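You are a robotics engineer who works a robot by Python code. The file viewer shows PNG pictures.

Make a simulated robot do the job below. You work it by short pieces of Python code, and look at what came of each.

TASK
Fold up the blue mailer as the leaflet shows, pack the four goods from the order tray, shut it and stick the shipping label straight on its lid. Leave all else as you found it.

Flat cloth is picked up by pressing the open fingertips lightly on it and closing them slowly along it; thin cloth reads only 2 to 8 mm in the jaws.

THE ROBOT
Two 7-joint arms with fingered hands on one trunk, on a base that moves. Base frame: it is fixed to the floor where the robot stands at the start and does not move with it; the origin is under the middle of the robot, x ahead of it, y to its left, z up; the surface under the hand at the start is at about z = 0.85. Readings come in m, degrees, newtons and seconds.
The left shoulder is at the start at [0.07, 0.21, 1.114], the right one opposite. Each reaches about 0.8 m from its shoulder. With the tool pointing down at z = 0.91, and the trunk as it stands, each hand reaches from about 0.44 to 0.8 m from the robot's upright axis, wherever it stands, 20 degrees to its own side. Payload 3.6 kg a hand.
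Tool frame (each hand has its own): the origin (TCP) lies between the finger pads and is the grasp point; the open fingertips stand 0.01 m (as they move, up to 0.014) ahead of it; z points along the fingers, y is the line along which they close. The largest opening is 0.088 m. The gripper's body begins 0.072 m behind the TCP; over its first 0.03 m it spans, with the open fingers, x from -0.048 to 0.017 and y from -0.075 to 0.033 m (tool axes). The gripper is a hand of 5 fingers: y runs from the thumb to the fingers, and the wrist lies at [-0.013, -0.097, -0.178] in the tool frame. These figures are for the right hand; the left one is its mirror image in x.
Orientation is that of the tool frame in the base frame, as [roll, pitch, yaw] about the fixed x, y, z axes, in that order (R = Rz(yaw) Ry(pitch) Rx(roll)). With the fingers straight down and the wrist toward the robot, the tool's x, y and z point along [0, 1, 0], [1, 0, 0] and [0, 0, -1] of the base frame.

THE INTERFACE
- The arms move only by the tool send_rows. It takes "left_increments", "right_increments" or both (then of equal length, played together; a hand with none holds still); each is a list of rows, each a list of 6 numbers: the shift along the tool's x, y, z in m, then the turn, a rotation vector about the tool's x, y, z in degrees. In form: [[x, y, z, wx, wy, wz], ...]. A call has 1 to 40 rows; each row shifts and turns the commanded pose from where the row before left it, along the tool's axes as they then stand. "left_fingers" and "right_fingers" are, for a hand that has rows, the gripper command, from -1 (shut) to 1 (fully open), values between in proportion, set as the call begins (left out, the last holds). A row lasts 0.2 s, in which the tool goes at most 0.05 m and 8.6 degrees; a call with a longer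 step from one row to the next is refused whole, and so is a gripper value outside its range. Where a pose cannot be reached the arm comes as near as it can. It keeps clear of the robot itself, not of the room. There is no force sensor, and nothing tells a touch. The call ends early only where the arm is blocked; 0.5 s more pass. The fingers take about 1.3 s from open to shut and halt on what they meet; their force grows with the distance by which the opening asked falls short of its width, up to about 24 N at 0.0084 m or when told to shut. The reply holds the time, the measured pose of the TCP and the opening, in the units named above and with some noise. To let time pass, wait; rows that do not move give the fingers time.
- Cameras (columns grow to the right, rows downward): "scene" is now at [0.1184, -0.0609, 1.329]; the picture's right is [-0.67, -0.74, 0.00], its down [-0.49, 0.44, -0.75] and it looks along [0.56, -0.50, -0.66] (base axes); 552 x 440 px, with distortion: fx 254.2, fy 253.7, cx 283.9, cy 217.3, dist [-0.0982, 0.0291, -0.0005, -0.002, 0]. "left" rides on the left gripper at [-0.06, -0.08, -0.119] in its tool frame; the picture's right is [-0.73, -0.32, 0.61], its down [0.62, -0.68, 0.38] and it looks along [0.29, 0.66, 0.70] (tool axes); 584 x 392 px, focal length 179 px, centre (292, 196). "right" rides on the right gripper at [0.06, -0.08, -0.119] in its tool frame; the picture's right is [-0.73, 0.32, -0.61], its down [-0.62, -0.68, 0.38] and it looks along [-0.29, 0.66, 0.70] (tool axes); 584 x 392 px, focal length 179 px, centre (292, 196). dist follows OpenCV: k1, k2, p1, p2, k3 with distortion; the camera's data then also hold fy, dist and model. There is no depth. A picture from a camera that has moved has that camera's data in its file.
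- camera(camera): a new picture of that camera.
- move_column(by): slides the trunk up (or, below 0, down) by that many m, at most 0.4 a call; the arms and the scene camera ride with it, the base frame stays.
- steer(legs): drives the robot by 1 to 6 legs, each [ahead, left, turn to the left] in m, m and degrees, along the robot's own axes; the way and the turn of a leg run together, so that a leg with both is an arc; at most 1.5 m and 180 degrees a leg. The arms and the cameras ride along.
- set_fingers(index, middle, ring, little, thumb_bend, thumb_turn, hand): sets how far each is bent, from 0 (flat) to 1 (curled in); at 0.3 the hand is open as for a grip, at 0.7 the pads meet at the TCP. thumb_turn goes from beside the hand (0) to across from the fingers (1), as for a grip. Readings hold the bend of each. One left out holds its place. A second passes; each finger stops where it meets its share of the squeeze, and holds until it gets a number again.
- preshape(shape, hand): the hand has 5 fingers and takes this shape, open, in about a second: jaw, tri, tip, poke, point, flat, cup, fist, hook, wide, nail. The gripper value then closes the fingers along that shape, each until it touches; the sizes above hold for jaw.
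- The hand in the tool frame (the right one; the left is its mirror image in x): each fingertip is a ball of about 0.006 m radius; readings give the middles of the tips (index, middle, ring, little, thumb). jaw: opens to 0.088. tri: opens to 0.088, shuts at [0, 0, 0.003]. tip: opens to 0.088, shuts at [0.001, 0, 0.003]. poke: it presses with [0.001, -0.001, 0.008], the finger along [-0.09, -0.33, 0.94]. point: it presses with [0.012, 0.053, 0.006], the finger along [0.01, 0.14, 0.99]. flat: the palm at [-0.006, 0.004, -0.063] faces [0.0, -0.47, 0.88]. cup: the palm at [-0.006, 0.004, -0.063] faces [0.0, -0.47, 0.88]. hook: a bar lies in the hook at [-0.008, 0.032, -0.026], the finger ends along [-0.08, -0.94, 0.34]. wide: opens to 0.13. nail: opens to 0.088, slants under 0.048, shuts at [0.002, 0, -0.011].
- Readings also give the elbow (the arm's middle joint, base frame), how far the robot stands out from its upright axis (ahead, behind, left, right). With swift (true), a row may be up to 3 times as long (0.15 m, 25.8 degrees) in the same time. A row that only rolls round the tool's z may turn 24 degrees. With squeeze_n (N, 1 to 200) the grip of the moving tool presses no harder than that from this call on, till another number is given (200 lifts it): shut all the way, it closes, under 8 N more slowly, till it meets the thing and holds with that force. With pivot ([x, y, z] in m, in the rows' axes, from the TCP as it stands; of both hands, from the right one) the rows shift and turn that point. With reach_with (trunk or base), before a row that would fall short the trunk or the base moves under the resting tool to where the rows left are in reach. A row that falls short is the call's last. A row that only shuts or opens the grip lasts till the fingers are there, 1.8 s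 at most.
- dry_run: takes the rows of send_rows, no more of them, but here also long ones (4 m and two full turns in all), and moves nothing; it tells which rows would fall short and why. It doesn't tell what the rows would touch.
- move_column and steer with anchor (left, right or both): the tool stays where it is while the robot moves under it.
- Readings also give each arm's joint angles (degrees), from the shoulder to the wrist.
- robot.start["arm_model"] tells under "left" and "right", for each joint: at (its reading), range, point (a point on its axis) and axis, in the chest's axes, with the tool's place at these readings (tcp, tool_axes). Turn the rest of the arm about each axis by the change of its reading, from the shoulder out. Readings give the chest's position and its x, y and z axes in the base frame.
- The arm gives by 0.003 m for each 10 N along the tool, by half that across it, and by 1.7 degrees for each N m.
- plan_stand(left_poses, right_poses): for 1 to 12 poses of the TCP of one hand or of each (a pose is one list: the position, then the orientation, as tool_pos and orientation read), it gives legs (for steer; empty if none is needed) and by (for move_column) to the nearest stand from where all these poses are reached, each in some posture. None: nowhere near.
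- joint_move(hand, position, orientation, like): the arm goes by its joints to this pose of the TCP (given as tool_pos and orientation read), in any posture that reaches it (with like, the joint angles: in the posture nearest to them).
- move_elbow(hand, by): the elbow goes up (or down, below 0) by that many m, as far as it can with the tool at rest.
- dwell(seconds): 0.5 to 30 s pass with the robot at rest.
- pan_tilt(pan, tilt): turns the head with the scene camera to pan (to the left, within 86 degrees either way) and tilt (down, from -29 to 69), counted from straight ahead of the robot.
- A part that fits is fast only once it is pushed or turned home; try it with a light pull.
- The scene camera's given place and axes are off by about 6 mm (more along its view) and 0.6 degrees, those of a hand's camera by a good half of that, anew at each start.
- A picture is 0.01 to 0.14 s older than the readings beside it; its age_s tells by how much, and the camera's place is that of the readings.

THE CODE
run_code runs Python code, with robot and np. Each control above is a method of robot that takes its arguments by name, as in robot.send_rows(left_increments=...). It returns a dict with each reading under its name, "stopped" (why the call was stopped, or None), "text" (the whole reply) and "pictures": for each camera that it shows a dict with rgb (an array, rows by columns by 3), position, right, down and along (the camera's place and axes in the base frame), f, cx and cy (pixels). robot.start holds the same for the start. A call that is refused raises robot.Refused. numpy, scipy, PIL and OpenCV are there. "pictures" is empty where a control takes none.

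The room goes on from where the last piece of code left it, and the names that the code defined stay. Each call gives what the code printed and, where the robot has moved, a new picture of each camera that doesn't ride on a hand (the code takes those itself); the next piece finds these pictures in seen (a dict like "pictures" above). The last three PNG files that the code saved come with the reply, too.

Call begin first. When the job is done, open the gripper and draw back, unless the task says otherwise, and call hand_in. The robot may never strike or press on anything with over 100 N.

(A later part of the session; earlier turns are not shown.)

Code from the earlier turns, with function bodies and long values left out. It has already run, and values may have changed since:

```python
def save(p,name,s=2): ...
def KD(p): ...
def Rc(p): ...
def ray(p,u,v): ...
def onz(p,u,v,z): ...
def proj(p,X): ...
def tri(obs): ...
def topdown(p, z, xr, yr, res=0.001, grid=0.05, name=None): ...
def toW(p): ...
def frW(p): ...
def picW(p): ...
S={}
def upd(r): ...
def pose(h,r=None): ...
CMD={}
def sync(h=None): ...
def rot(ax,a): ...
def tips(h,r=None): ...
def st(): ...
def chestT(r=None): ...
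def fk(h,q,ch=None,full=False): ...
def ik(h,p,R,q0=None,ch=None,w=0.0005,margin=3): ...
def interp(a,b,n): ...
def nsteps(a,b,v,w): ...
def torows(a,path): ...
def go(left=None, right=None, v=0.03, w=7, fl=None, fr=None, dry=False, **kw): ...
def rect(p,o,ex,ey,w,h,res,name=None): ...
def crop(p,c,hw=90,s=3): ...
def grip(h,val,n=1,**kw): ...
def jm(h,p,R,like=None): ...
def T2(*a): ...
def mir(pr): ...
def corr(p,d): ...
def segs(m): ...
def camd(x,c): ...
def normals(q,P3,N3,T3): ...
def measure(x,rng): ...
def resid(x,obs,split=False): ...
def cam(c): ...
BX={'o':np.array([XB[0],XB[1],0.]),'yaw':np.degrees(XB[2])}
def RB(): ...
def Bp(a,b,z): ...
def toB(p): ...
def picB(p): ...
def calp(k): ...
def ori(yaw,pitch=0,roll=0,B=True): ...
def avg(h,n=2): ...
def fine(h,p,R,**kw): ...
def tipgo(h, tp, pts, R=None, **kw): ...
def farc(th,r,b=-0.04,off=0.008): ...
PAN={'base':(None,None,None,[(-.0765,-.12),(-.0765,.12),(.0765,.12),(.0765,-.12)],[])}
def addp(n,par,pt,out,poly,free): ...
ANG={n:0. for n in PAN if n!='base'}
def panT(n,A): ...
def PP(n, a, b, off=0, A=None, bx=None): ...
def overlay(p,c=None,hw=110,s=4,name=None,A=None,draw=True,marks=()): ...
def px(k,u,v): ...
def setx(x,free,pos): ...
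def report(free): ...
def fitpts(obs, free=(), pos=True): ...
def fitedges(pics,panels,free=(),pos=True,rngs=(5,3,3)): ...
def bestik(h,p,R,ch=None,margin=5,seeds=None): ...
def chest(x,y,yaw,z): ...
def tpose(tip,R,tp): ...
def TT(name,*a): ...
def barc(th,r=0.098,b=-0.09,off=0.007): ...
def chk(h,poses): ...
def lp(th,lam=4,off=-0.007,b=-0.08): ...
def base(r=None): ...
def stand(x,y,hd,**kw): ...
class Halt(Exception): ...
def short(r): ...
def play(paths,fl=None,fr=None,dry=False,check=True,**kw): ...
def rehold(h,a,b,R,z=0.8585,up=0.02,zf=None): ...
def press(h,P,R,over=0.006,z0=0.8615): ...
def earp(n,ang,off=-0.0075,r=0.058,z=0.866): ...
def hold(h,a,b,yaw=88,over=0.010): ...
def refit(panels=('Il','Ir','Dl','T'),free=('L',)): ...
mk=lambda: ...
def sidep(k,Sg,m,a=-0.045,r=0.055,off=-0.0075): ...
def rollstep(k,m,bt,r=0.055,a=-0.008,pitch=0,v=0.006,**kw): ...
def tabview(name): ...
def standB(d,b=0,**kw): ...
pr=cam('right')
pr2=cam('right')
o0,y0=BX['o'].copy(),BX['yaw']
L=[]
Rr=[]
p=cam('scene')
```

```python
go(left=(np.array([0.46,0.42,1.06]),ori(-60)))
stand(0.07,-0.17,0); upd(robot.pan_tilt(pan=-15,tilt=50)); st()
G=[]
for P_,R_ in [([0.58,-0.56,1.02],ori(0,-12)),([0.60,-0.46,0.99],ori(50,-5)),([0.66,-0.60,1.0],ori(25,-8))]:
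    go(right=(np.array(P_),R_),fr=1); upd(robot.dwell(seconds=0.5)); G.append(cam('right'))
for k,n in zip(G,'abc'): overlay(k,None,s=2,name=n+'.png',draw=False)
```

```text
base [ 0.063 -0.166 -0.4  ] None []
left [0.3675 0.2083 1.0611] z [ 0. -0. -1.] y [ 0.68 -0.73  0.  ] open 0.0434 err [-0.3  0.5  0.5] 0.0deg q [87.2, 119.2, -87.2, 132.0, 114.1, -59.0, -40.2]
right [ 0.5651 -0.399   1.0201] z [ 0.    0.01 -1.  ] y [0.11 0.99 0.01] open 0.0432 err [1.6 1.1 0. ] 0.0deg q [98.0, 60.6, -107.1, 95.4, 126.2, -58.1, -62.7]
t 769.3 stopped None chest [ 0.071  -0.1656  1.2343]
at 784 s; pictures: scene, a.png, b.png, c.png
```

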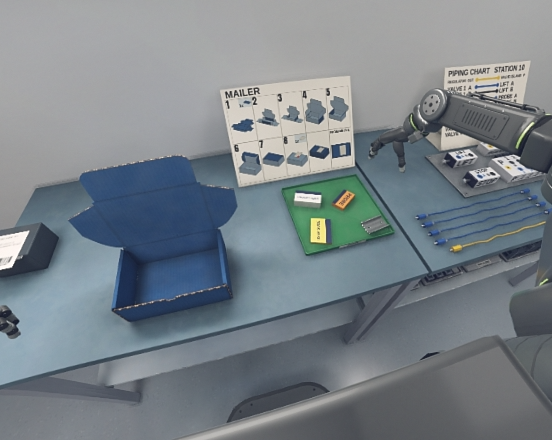

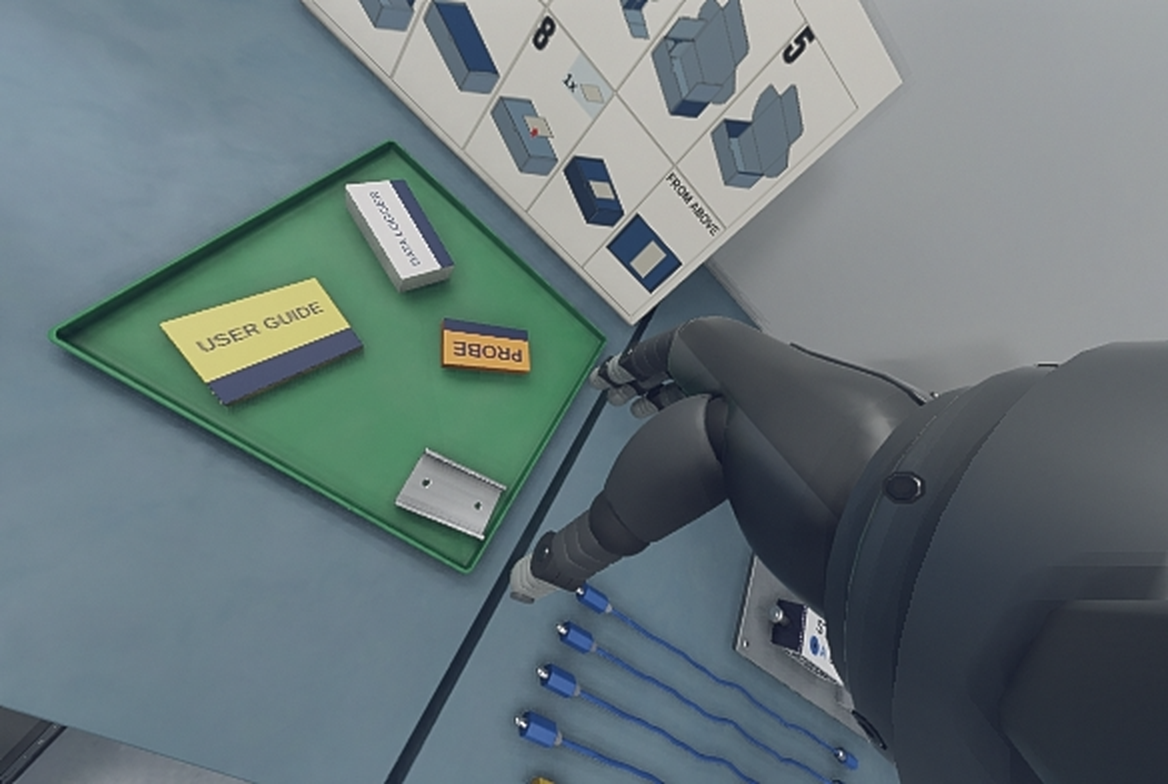

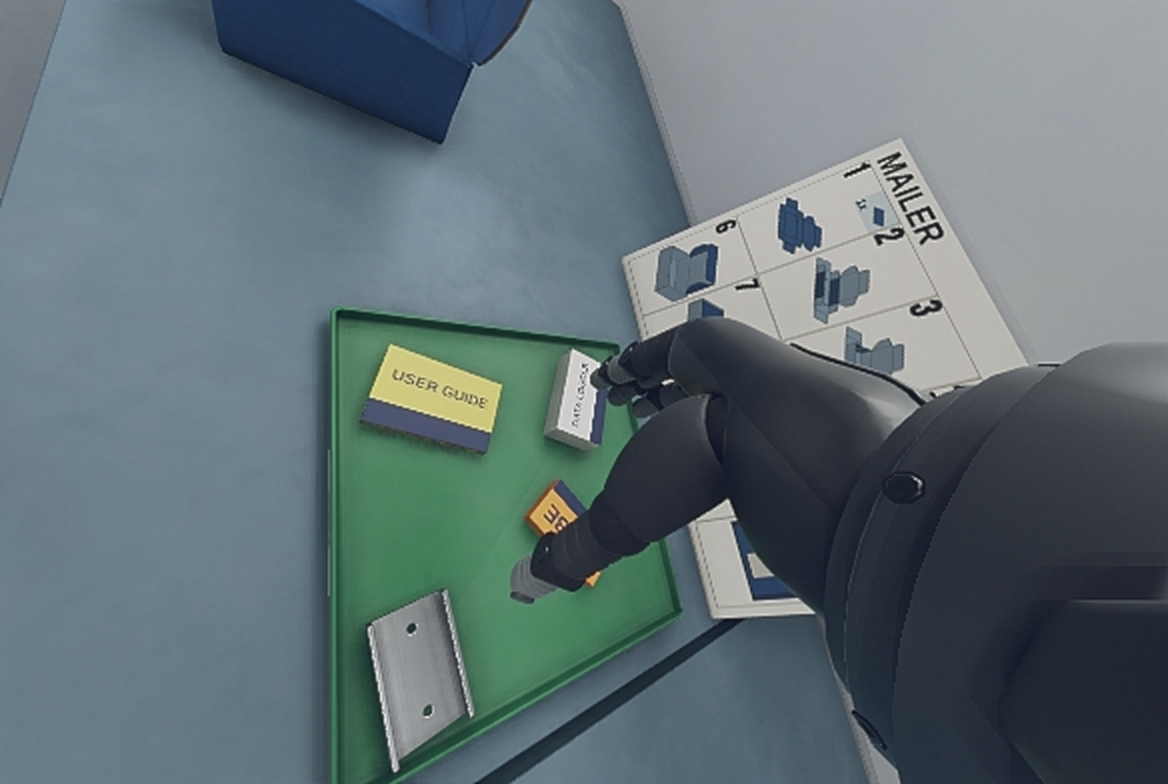

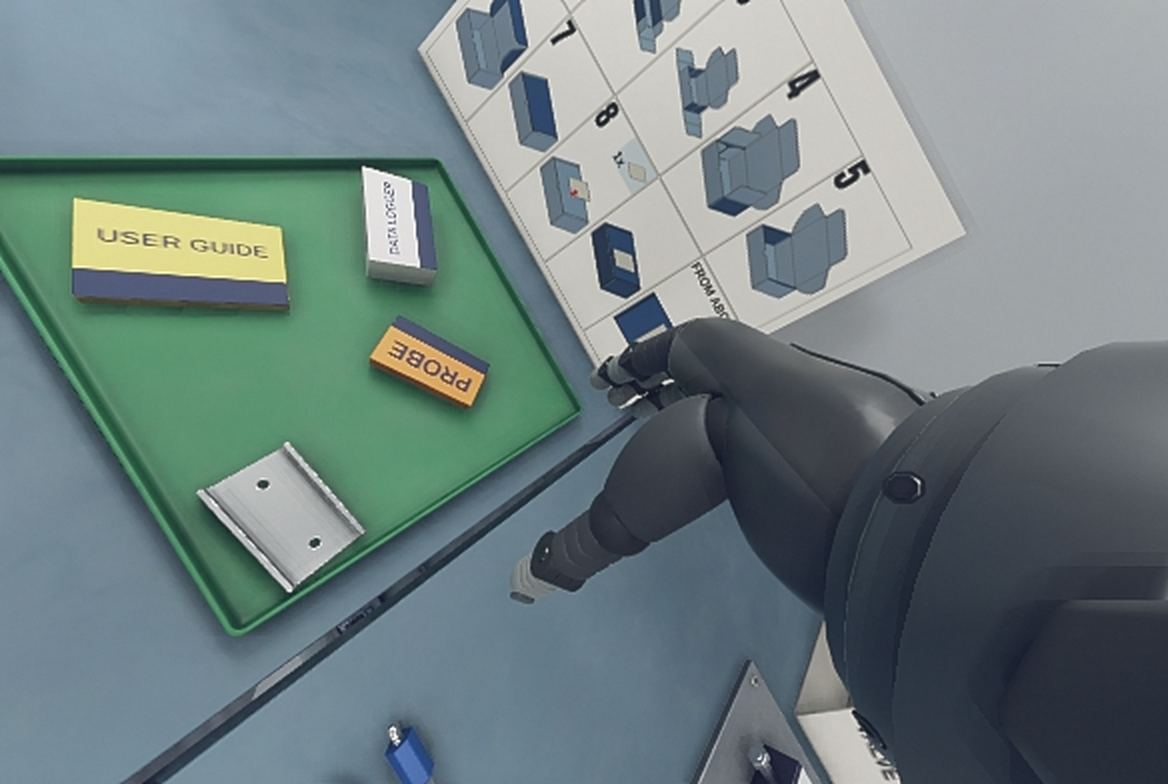

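```python
def T3(*a):
    X,e=tri([px(*o) for o in a]); return X,np.abs(e).max()
OB={}
for nm,cs in {
 'guide':[(('a',160,322),('b',391,345),('c',75,198)),(('a',315,279),('b',502,384),('c',283,224)),(('a',361,343),('b',487,449),('c',290,305)),(('a',222,401),('b',361,416),('c',72,296))],
 'logger':[(('a',346,184),('b',571,349),('c',362,167)),(('a',400,179),('c',426,186)),(('a',453,265),('b',601,445),('c',437,269)),(('a',403,279),('b',557,430),('c',367,260))],
 'probe':[(('a',444,320),('b',562,481),('c',399,317)),(('a',528,330),('c',490,364)),(('a',531,371),('c',471,404)),(('a',443,364),('b',528,517),('c',371,356))],
 'bracket':[(('a',429,450),('b',445,590),('c',288,443)),(('a',505,488),('b',472,716),('c',365,532)),(('a',483,538),('b',396,771),('c',290,591)),(('a',395,503),('b',368,627),('c',197,493))],
 'misc':[(('a',426,483),('b',411,628),('c',263,485)),(('a',478,506),('b',429,711),('c',315,542)),(('a',467,573),('c',234,635)),(('a',605,343),('b',681,614),('c',580,411)),(('a',50,334),('b',334,309)),(('a',402,292),('b',545,435),('c',367,276))]}.items():
    R_=[T3(*c) for c in cs]; P_=np.array([r[0] for r in R_]); print(nm,[round(float(r[1]),1) for r in R_]); print(P_)
    if nm!='misc':
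        e1=(P_[1]-P_[0]+P_[2]-P_[3])/2; e2=(P_[3]-P_[0]+P_[2]-P_[1])/2
        print('  centre',P_.mean(0),'e1',np.linalg.norm(e1[:2]).round(4),np.degrees(np.arctan2(e1[1],e1[0])).round(1),'e2',np.linalg.norm(e2[:2]).round(4),np.degrees(np.arctan2(e2[1],e2[0])).round(1)); OB[nm]=P_
```

```text
guide [0.4, 1.8, 0.7, 0.8]
[[ 0.5528 -0.3492  0.8571]
 [ 0.6335 -0.3771  0.8582]
 [ 0.6159 -0.4292  0.852 ]
 [ 0.5336 -0.4015  0.8541]]
  centre [ 0.5839 -0.3892  0.8554] e1 0.0861 -18.8 e2 0.0554 -109.5
logger [0.5, 0.5, 0.8, 0.2]
[[ 0.7009 -0.3448  0.8726]
 [ 0.7461 -0.358   0.8656]
 [ 0.7105 -0.4372  0.8749]
 [ 0.6664 -0.4221  0.878 ]]
  centre [ 0.706  -0.3905  0.8728] e1 0.0468 -17.6 e2 0.0858 -114.1
probe [1.0, 0.1, 0.6, 1.0]
[[ 0.6697 -0.4619  0.8655]
 [ 0.716  -0.5202  0.864 ]
 [ 0.6818 -0.5439  0.8696]
 [ 0.6393 -0.4834  0.8618]]
  centre [ 0.6767 -0.5024  0.8652] e1 0.0742 -53.2 e2 0.0395 -145.0
bracket [0.6, 1.0, 0.5, 0.4]
[[ 0.5772 -0.5166  0.8594]
 [ 0.5864 -0.5851  0.861 ]
 [ 0.5458 -0.5908  0.8623]
 [ 0.5351 -0.5222  0.86  ]]
  centre [ 0.5611 -0.5537  0.8607] e1 0.0692 -81.7 e2 0.0417 -172.2
misc [0.4, 0.7, 0.6, 1.1, 0.2, 0.4]
[[ 0.5578 -0.5317  0.8522]
 [ 0.5642 -0.5751  0.8557]
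 [ 0.52   -0.5952  0.8575]
 [ 0.771  -0.5924  0.8647]
 [ 0.5192 -0.3261  0.8562]
 [ 0.6682 -0.4218  0.8557]]
at 784 s; pictures: none, as the robot has not moved
```

```python
def W_(yaw,pitch=0): return ori(yaw,pitch,B=False)
go(right=(np.array([0.584,-0.389,0.96]),W_(70.5)),fr=0.075/0.044-1)
fine('right',np.array([0.584,-0.389,0.895]),W_(70.5)); upd(robot.dwell(seconds=0.5))
pg=cam('right'); overlay(pg,None,s=2,name='a.png',draw=False,marks=list(OB['guide'])+list(OB['logger'])+list(OB['probe'])); st()
```

```text
left [0.3675 0.2084 1.0611] z [ 0. -0. -1.] y [ 0.68 -0.73  0.  ] open 0.0434 err [-0.3  0.6  0.5] 0.0deg q [84.2, 119.4, -84.2, 132.0, 115.6, -58.3, -40.6]
right [ 0.585  -0.3881  0.8948] z [ 0. -0. -1.] y [ 0.34  0.94 -0.  ] open 0.074 err [ 1.   0.9 -0.2] 0.2deg q [83.5, 55.0, -109.4, 89.6, 119.1, -38.4, -56.0]
t 792.7 stopped None chest [ 0.0713 -0.166   1.2289]
at 793 s; pictures: scene, a.png
```

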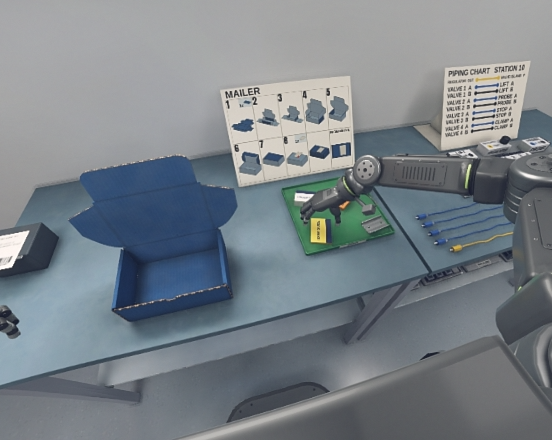

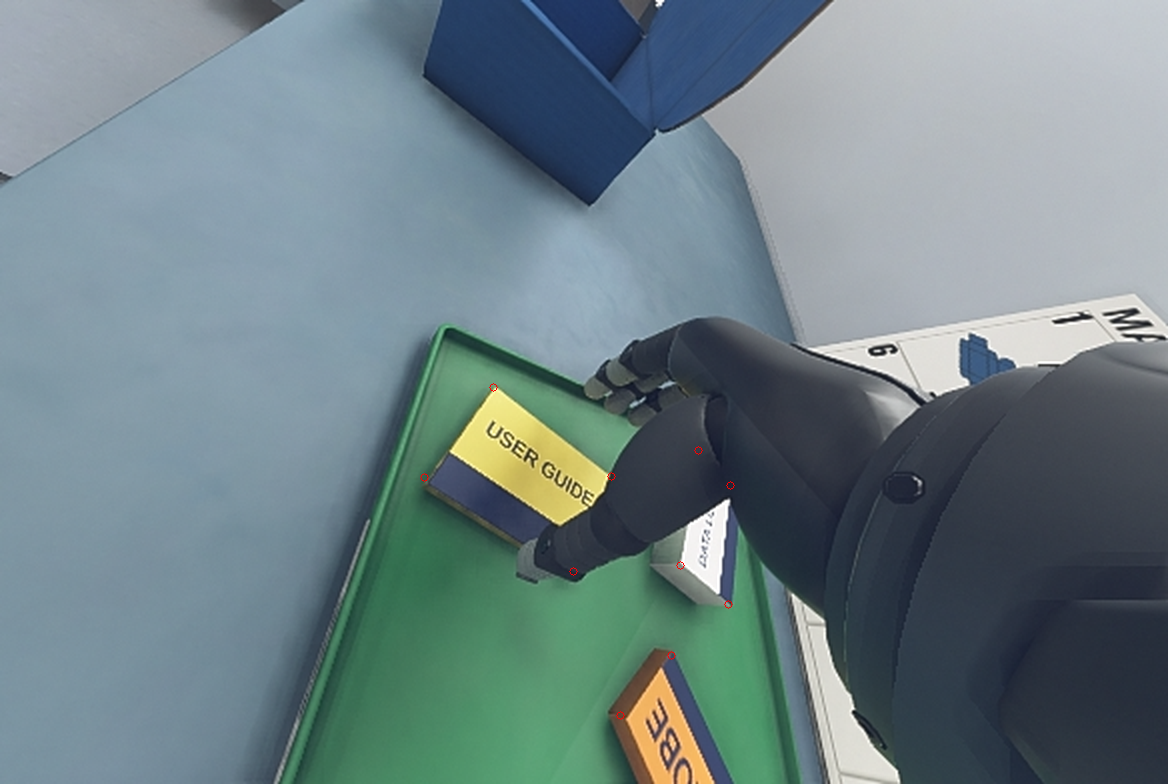

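```python
c0=onz(*px('a',429,481),0.859); print(c0,onz(*px('a',494,388),0.859),[ (t,proj(pg,c0-[0,0,t])*2+.5) for t in(0.005,0.007,0.01)])
def touch(h,P,R,z_hi,z_lo,step=0.002,thr=0.0015):
    e0=None
    for z in np.arange(z_hi,z_lo-1e-6,-step):
        go(**{h:([P[0],P[1],z],R)},v=0.008); e=pose(h)[0][2]-z
        if e0 is None: e0=e
        if e-e0>thr: break
    print('touch cmd',round(z,4),'meas',pose(h)[0][2],'e0',round(e0,4),'tips z',tips(h)[:,2]); return z
Pg=np.array([0.5815,-0.3885,0])
z=touch('right',Pg,W_(70.5),0.872,0.858)
r=grip('right',-1,squeeze_n=8); upd(robot.dwell(seconds=0.7)); print(S['r']['right_opening'],S['r']['right_fingertips'])
go(right=(CMD['right'][0]+[0,0,0.025],None),v=0.006); print(S['r']['right_opening'],S['r']['right_fingertips'])
overlay(cam('right'),None,s=2,name='b.png',draw=False); overlay(cam('scene'),Pg+[0,0,0.88],(60,50),7,name='c.png',draw=False);
```

```text
[ 0.5345 -0.4037  0.859 ] [ 0.5526 -0.3507  0.859 ] [(0.005, array([425.4247, 483.5221])), (0.007, array([424.0341, 484.4784])), (0.01, array([421.9953, 485.8804]))]
touch cmd 0.864 meas 0.8646 e0 -0.0019 tips z [0.8609 0.8614 0.8644 0.8781 0.8627]
0.0531 [[0.0051, 0.0313, 0.0035], [-0.0091, 0.0318, 0.0028], [-0.0231, 0.0319, 0.0002], [-0.0359, 0.0282, -0.0099], [0.0004, -0.0341, 0.0026]]
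0.0532 [[0.0051, 0.0313, 0.0035], [-0.0091, 0.0318, 0.0028], [-0.0231, 0.0303, -0.0003], [-0.0359, 0.0282, -0.0099], [0.0004, -0.0341, 0.0026]]
at 799 s; pictures: scene, b.png, c.png
```

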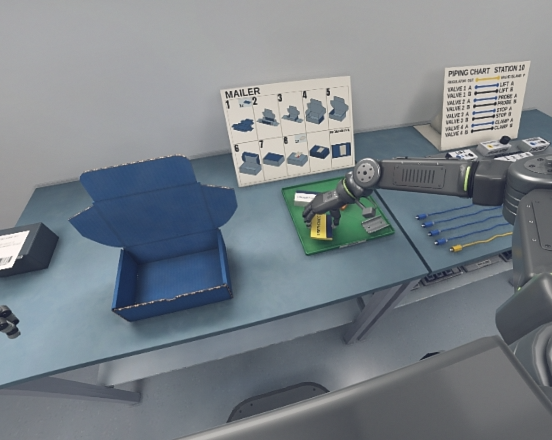

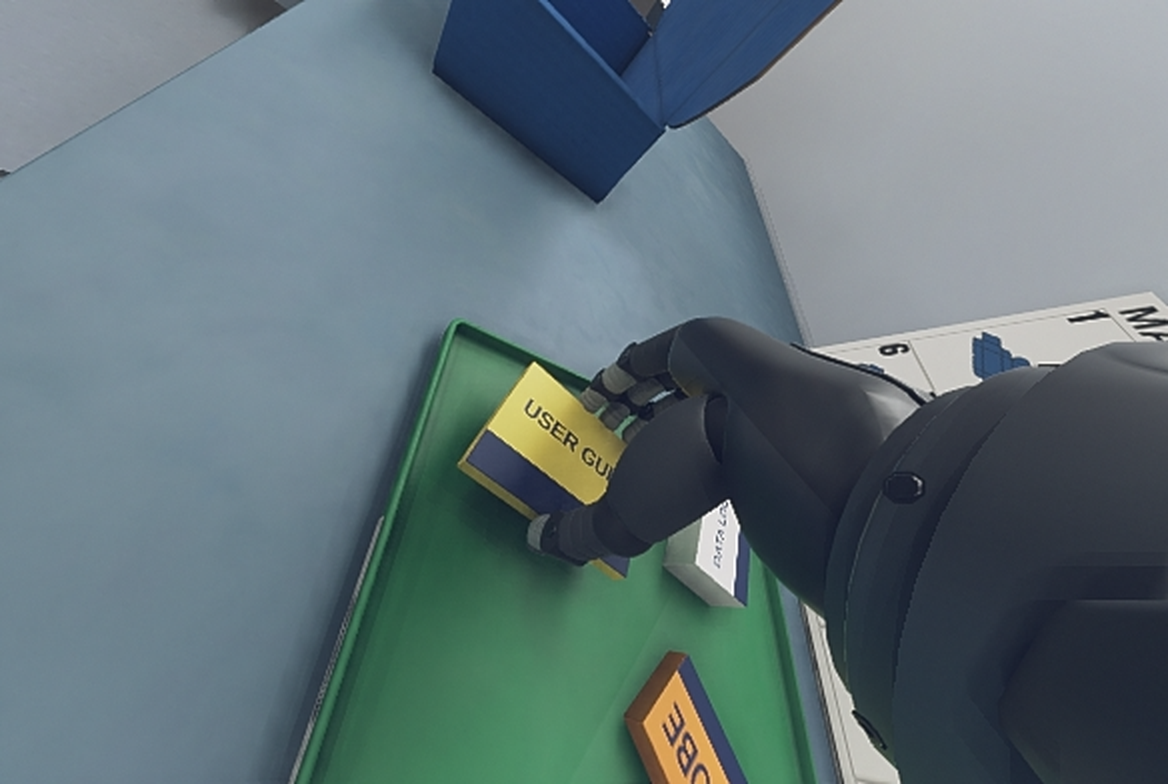

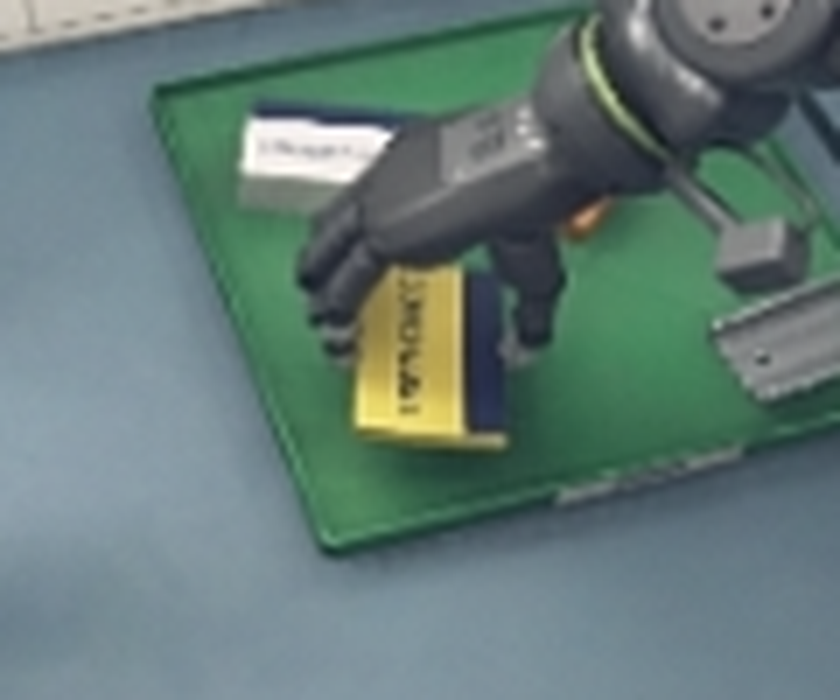

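```python
def carry(a,b,zdown,open_to,yaw=90,pitch=0,zc=0.975):
    go(right=(np.r_[CMD['right'][0][:2],zc],None),v=0.015)
    go(right=(Bp(a,b,zc),ori(yaw,pitch)),v=0.025,w=5); print('held',S['r']['right_opening'])
    CMD['right']=avg('right',1)
    go(right=(Bp(a,b,zdown+0.012),ori(yaw,pitch)),v=0.015)
    go(right=(Bp(a,b,zdown),None),v=0.004); print('down',toB(pose('right')[0]),S['r']['right_opening'])
    grip('right',open_to/0.044-1); upd(robot.dwell(seconds=0.5))
    go(right=[(Bp(a,b,zdown+0.02),None)],v=0.008); go(right=(Bp(a,b,zc),None),v=0.025)
carry(0.005,0.045,0.8635,0.068)
go(right=(Bp(0.0,-0.25,0.99),ori(60)),squeeze_n=200)
overlay(cam('scene'),Bp(0,-0.1,0.88),(150,90),3,name='a.png',draw=False);
```

```text
held 0.0513
down [0.0033 0.0474 0.865 ] 0.0536
at 817 s; pictures: scene, a.png
```

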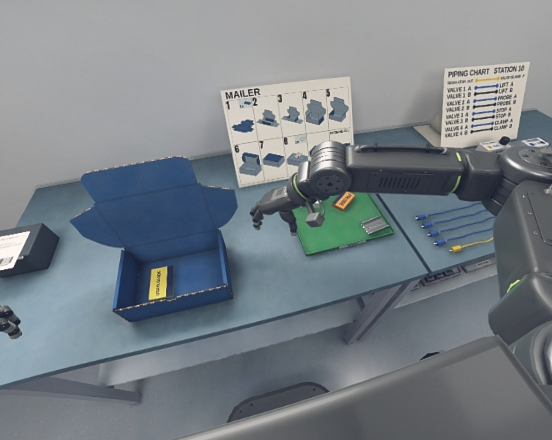

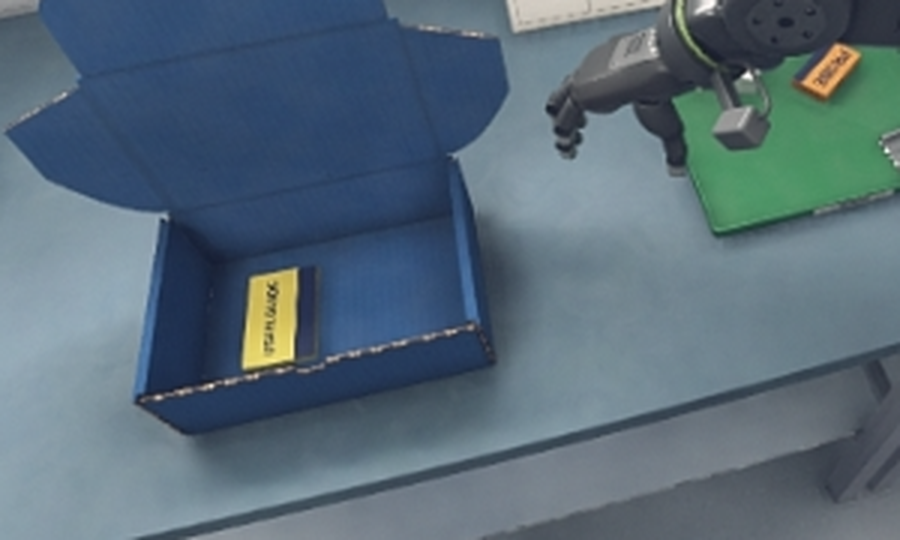

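```python
Pl=np.array([0.7045,-0.389,0]); Rl=W_(-21)
go(right=(Pl+[0,0,0.97],Rl),fr=0.075/0.044-1)
fine('right',Pl+[0,0,0.915],Rl); upd(robot.dwell(seconds=0.5))
pg=cam('right'); overlay(pg,None,s=2,name='a.png',draw=False,marks=list(OB['logger'])); st()
```

```text
left [0.3667 0.2086 1.0612] z [ 0. -0. -1.] y [ 0.68 -0.73  0.  ] open 0.0434 err [-1.1  0.8  0.6] 0.0deg q [84.3, 119.4, -85.4, 132.1, 115.0, -57.6, -41.0]
right [ 0.7057 -0.3887  0.9147] z [-0.  0. -1.] y [ 0.93 -0.36 -0.  ] open 0.0765 err [ 1.2  0.3 -0.3] 0.2deg q [72.8, 37.7, -88.9, 80.8, 41.3, -65.7, 76.4]
t 822.6 stopped None chest [ 0.0705 -0.1669  1.233 ]
at 823 s; pictures: scene, a.png
```

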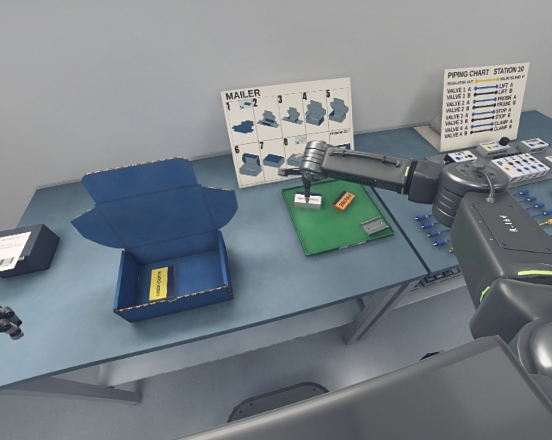

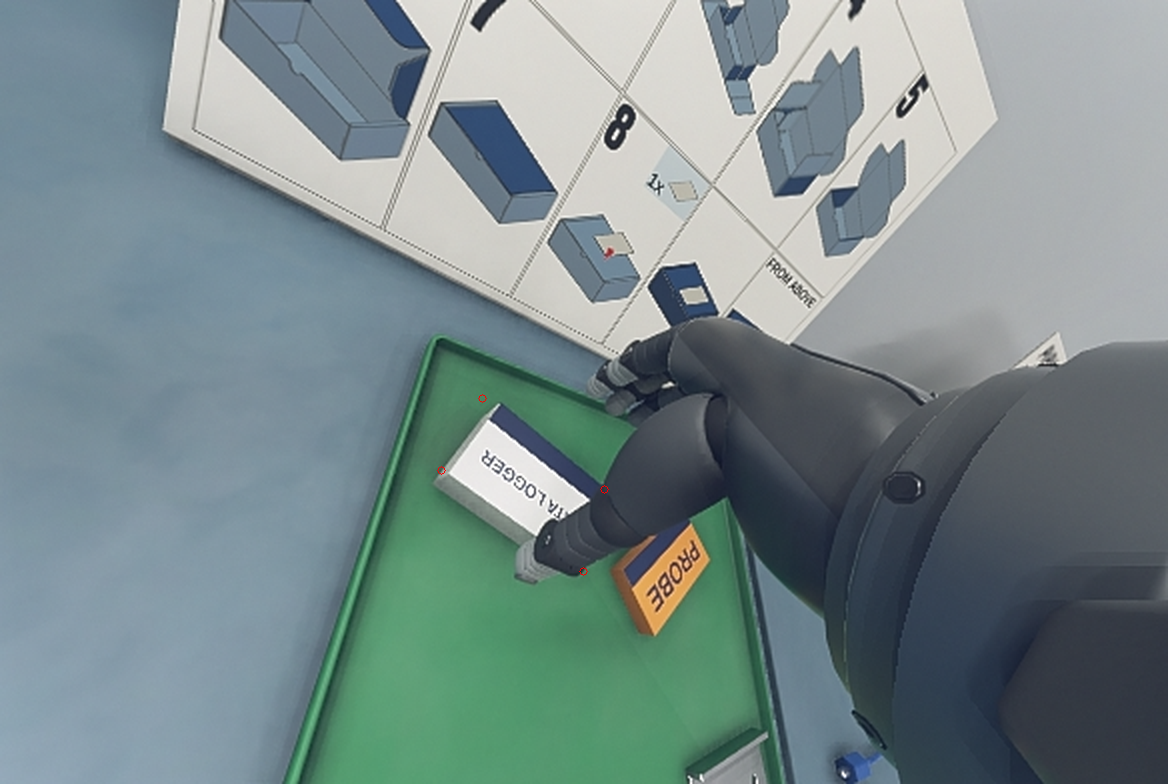

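```python
a_=onz(*px('a',499,403),0.877); b_=onz(*px('a',447,470),0.877); print(a_,b_)
mid=(a_+b_)/2; d=a_-b_; d/=np.linalg.norm(d); cen=mid+0.0425*np.array([d[1],-d[0],0]); print(cen,np.degrees(np.arctan2(d[1],d[0])))
Pl=np.r_[(cen[:2]+Pl[:2])/2,0]
go(right=(Pl+[0,0,0.868],Rl),v=0.012)
r=grip('right',-1,squeeze_n=10); upd(robot.dwell(seconds=0.5)); print(S['r']['right_opening'])
go(right=(CMD['right'][0]+[0,0,0.03],None),v=0.008); op=S['r']['right_opening']; print(op)
overlay(cam('right'),None,s=1,name='a.png',draw=False)
assert 0.038<op<0.055
go(right=(CMD['right'][0]+[-0.08,0.0,0.07],None))
carry(0.005,-0.045,0.8665,0.062)
go(right=(Bp(0.0,-0.25,0.99),ori(60)),squeeze_n=200)
overlay(cam('scene'),Bp(0,-0.1,0.88),(150,90),3,name='b.png',draw=False);
```

```text
[ 0.7405 -0.3633  0.877 ] [ 0.7004 -0.3457  0.877 ]
[ 0.7033 -0.3934  0.877 ] -23.77764248015266
0.0382
0.0381
held 0.038
down [ 0.0069 -0.0463  0.8668] 0.0377
at 845 s; pictures: scene, a.png, b.png
```

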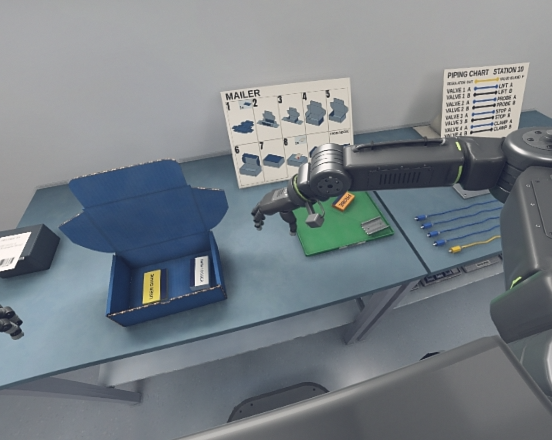

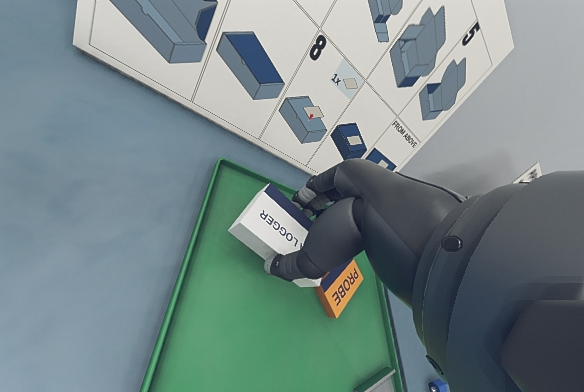

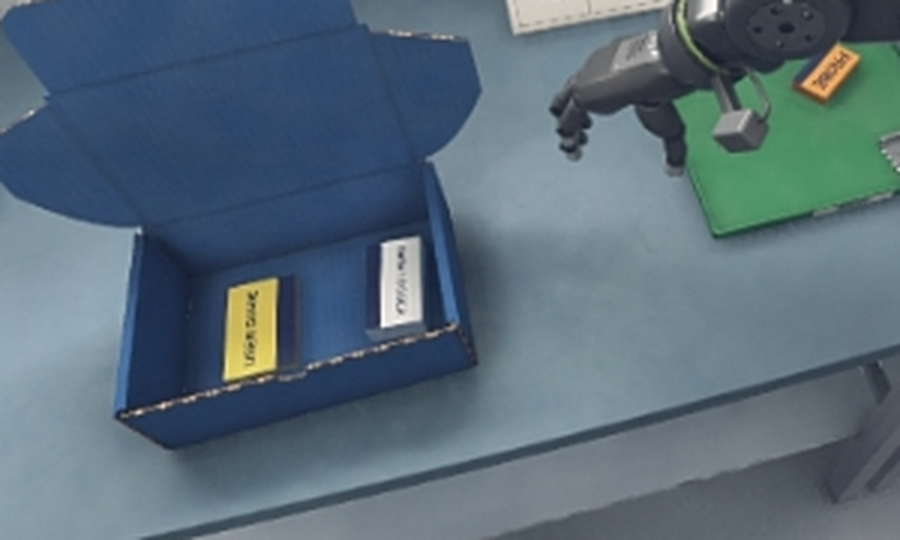

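```python
import inspect
print(BX, ANG)
st()
p=cam('scene')
from PIL import Image
Image.fromarray(p['rgb']).resize((1104,880),Image.LANCZOS).save('s.png')
```

```text
{'o': array([0.53, 0.  , 0.  ]), 'yaw': np.float64(0.0)} {'F': 89.7, 'B': 88, 'L': np.float64(-0.9995108011423448), 'T': 0.0, 'Fl': 93, 'Bl': 90, 'Dl': 0.0, 'Sl': 90, 'Ml': 90, 'Il': 90, 'Fr': 92, 'Br': 92, 'Dr': 5, 'Sr': 90, 'Mr': 90, 'Ir': 90}
left [0.368  0.2073 1.0611] z [ 0. -0. -1.] y [ 0.68 -0.73  0.  ] open 0.0434 err [ 0.2 -0.5  0.5] 0.0deg q [84.8, 119.3, -85.8, 132.0, 114.8, -57.7, -40.8]
right [ 0.5316 -0.2516  0.9871] z [-0.  0. -1.] y [ 0.5   0.86 -0.  ] open 0.0628 err [ 1.6 -1.6 -2.9] 0.4deg q [90.2, 49.4, -103.4, 116.6, 77.4, -41.6, 11.2]
t 845.1 stopped None chest [ 0.0699 -0.1657  1.2335]
at 845 s; pictures: s.png
```

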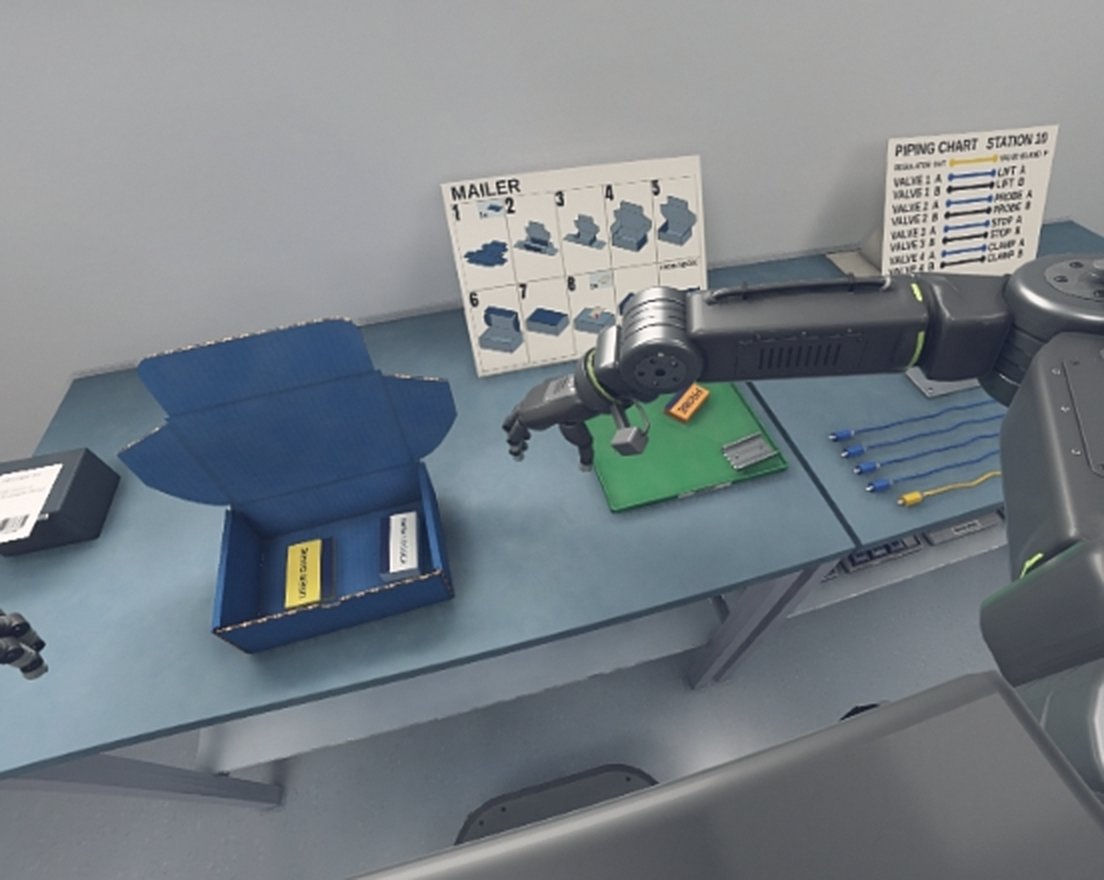

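```python
for n in PAN: print(n, PAN[n][0], np.round(PAN[n][3],4).tolist())
ps=cam('scene')
overlay(ps,Bp(0.02,0,0.95),(100,95),6,'s.png');
pl=cam('left'); overlay(pl,None,s=2,name='l.png');
pr=cam('right'); overlay(pr,None,s=2,name='r.png');
```

```text
base None [[-0.0765, -0.12], [-0.0765, 0.12], [0.0765, 0.12], [0.0765, -0.12]]
F base [[-0.0765, -0.1185], [-0.1535, -0.1185], [-0.1535, -0.012], [-0.143, 0.0], [-0.1535, 0.012], [-0.1535, 0.1185], [-0.0765, 0.1185]]
B base [[0.0765, -0.1185], [0.153, -0.1185], [0.153, 0.1185], [0.0765, 0.1185]]
L B [[0.153, -0.11], [0.302, -0.11], [0.302, 0.11], [0.153, 0.11]]
T L [[0.302, -0.1047], [0.358, -0.1047], [0.373, -0.09], [0.373, 0.09], [0.358, 0.1047], [0.302, 0.1047]]
Fl F [[-0.08, 0.1185], [-0.08, 0.19], [-0.136, 0.19], [-0.148, 0.166], [-0.1515, 0.1185]]
Bl B [[0.08, 0.1185], [0.08, 0.19], [0.136, 0.19], [0.148, 0.166], [0.1515, 0.1185]]
Dl L [[0.155, 0.11], [0.16, 0.13], [0.18, 0.153], [0.215, 0.177], [0.273, 0.177], [0.294, 0.11]]
Sl base [[-0.078, 0.12], [-0.078, 0.199], [0.078, 0.199], [0.078, 0.12]]
Ml Sl [[-0.074, 0.199], [-0.074, 0.2055], [0.074, 0.2055], [0.074, 0.199]]
Il Ml [[-0.074, 0.2055], [-0.0712, 0.2797], [-0.055, 0.2797], [-0.052, 0.283], [-0.029, 0.283], [-0.026, 0.2797], [0.026, 0.2797], [0.029, 0.283], [0.052, 0.283], [0.055, 0.2797], [0.0712, 0.2797], [0.074, 0.2055]]
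Fr F [[-0.08, -0.1185], [-0.08, -0.19], [-0.136, -0.19], [-0.148, -0.166], [-0.1515, -0.1185]]
Br B [[0.08, -0.1185], [0.08, -0.19], [0.136, -0.19], [0.148, -0.166], [0.1515, -0.1185]]
Dr L [[0.155, -0.11], [0.16, -0.13], [0.18, -0.153], [0.215, -0.177], [0.273, -0.177], [0.294, -0.11]]
Sr base [[-0.078, -0.12], [-0.078, -0.199], [0.078, -0.199], [0.078, -0.12]]
Mr Sr [[-0.074, -0.199], [-0.074, -0.2055], [0.074, -0.2055], [0.074, -0.199]]
Ir Mr [[-0.074, -0.2055], [-0.0712, -0.2797], [-0.055, -0.2797], [-0.052, -0.283], [-0.029, -0.283], [-0.026, -0.2797], [0.026, -0.2797], [0.029, -0.283], [0.052, -0.283], [0.055, -0.2797], [0.0712, -0.2797], [0.074, -0.2055]]
at 845 s; pictures: s.png, l.png, r.png
```

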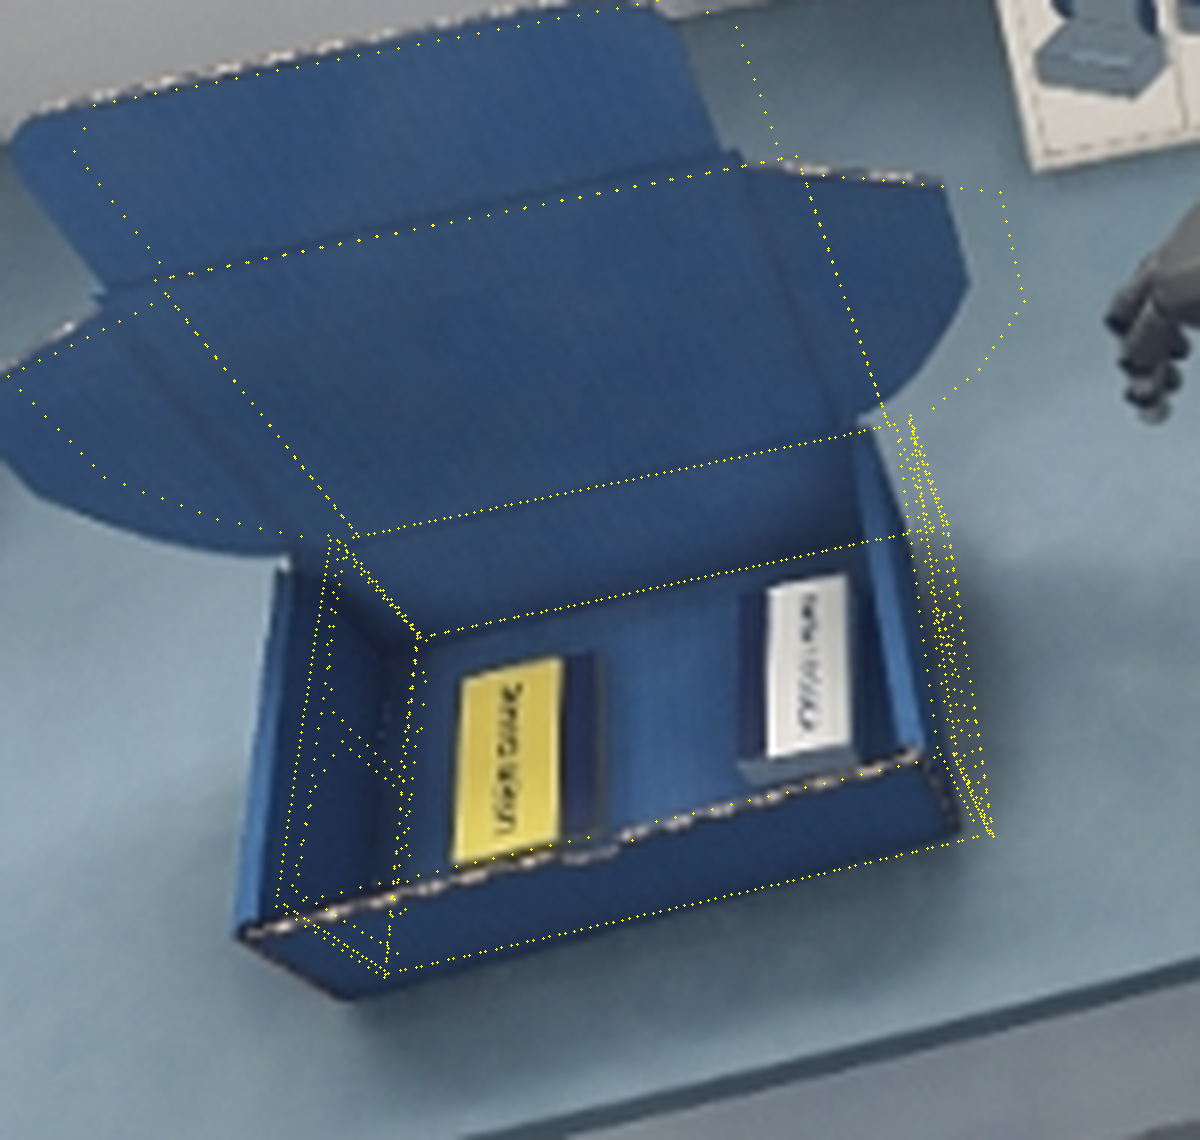

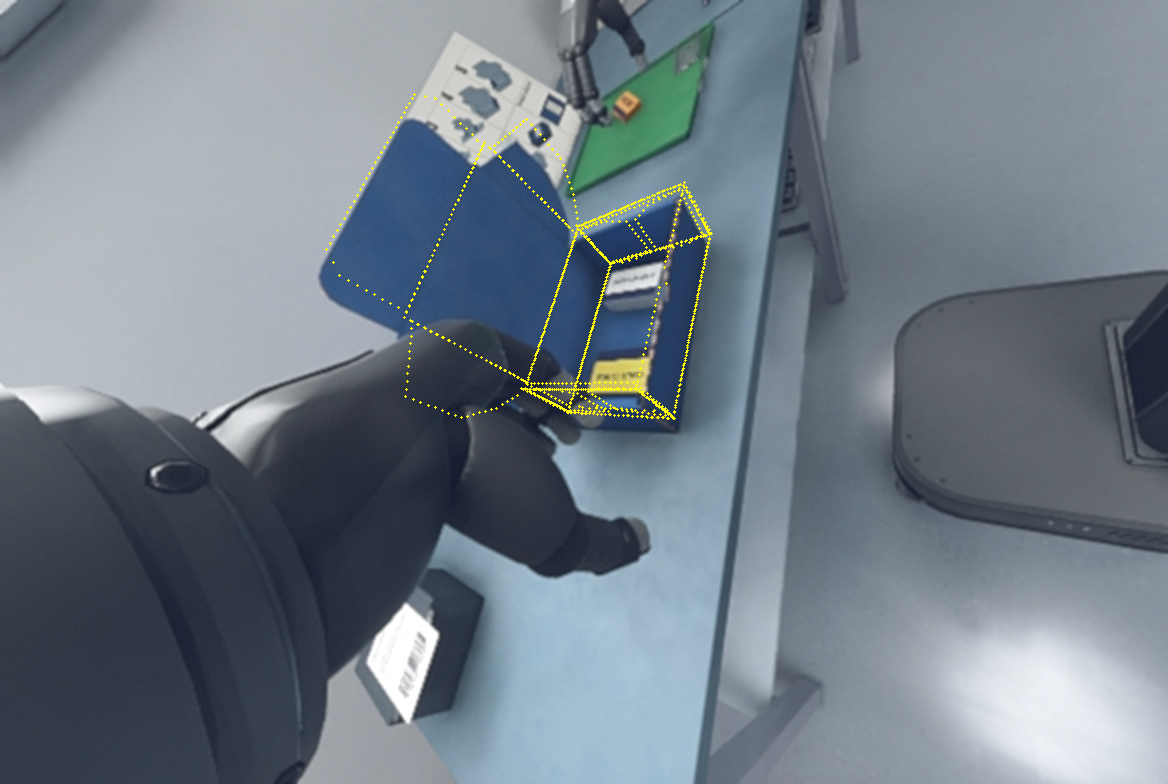

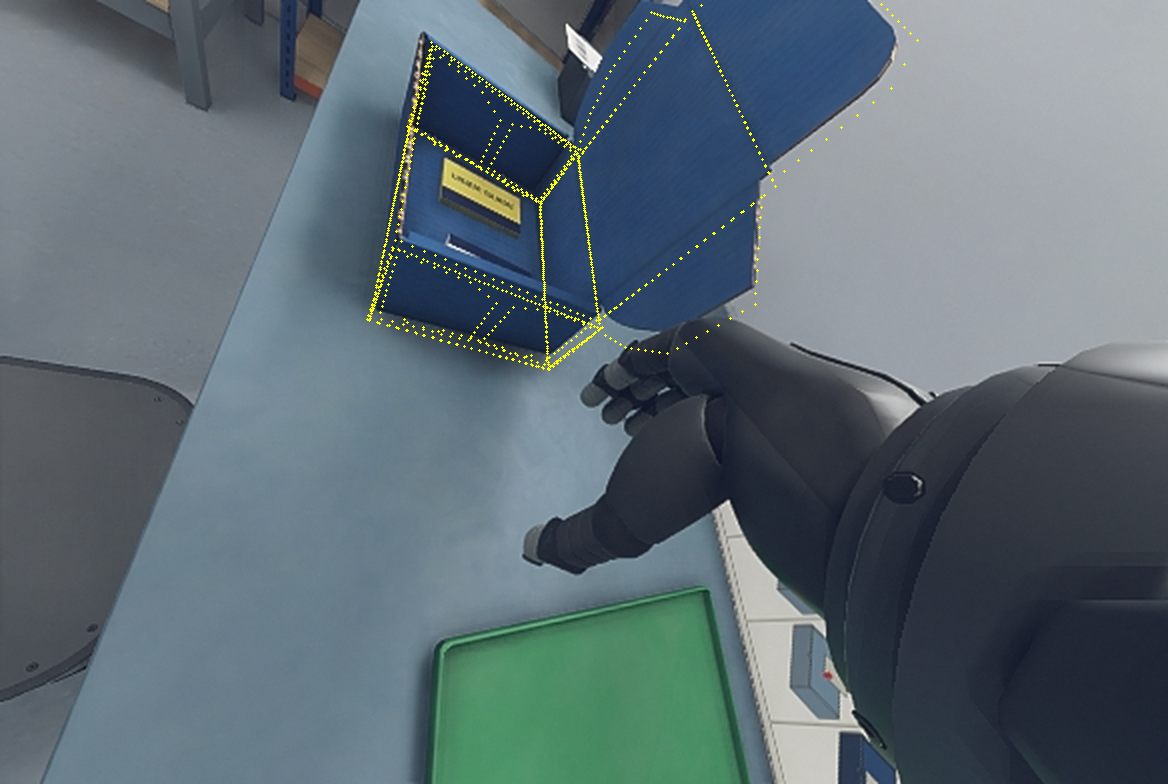

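```python
obs=[('s',345,998,'base',-0.078,0.1205),('s',962,832,'base',-0.078,-0.1205),('s',238,935,'Sl',-0.078,0.199),('s',924,750,'Sr',-0.078,-0.199),('s',278,570,'Sl',0.078,0.199),
('r',424,35,'Sl',-0.078,0.199),('r',401,241,'Sr',-0.078,-0.199),('r',379,311,'base',-0.078,-0.1205),('r',548,352,'base',0.078,-0.1205),
('s',738,150,'L',0.302,-0.11),('s',95,296,'L',0.302,0.11),('r',770,176,'L',0.302,-0.11)]
fitpts(obs,free=('L',))
print(BX)
for nm,z,pts in (('logger',0.875,[(845,575),(852,747),(768,757),(740,595)]),('guide',0.862,[(463,675),(452,865),(602,652),(605,835)])):
    print(nm,[np.round(toB(onz(*px('s',u,v),z)),3).tolist() for u,v in pts])
print(OB)
overlay(ps,Bp(0.02,0,0.95),(100,95),6,'s.png');overlay(pr,None,s=2,name='r.png');
```

```text
box [0.5289 0.0148] 2.87 {'L': -3.1}
[ 1.4  0.7  0.6 -0.2  0.6 -0.4  0.  -0.5  0.7 -1.  -0.  -2.6  1.2 -2.2 -1.1 -0.5  2.2  1.3  0.4 -0.2  0.3 -0.2  1.  -1. ]
{'o': array([0.5289, 0.0148, 0.    ]), 'yaw': np.float64(2.872252787004773)}
logger [[0.041, -0.093, 0.875], [-0.041, -0.086, 0.875], [-0.035, -0.052, 0.875], [0.045, -0.048, 0.875]]
guide [[0.049, 0.075, 0.862], [-0.038, 0.078, 0.862], [0.043, 0.016, 0.862], [-0.043, 0.018, 0.862]]
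{'guide': array([[ 0.5528, -0.3492,  0.8571],
       [ 0.6335, -0.3771,  0.8582],
       [ 0.6159, -0.4292,  0.852 ],
       [ 0.5336, -0.4015,  0.8541]]), 'logger': array([[ 0.7009, -0.3448,  0.8726],
       [ 0.7461, -0.358 ,  0.8656],
       [ 0.7105, -0.4372,  0.8749],
       [ 0.6664, -0.4221,  0.878 ]]), 'probe': array([[ 0.6697, -0.4619,  0.8655],
       [ 0.716 , -0.5202,  0.864 ],
       [ 0.6818, -0.5439,  0.8696],
       [ 0.6393, -0.4834,  0.8618]]), 'bracket': array([[ 0.5772, -0.5166,  0.8594],
       [ 0.5864, -0.5851,  0.861 ],
       [ 0.5458, -0.5908,  0.8623],
       [ 0.5351, -0.5222,  0.86  ]])}
at 845 s; pictures: s.png, r.png
```

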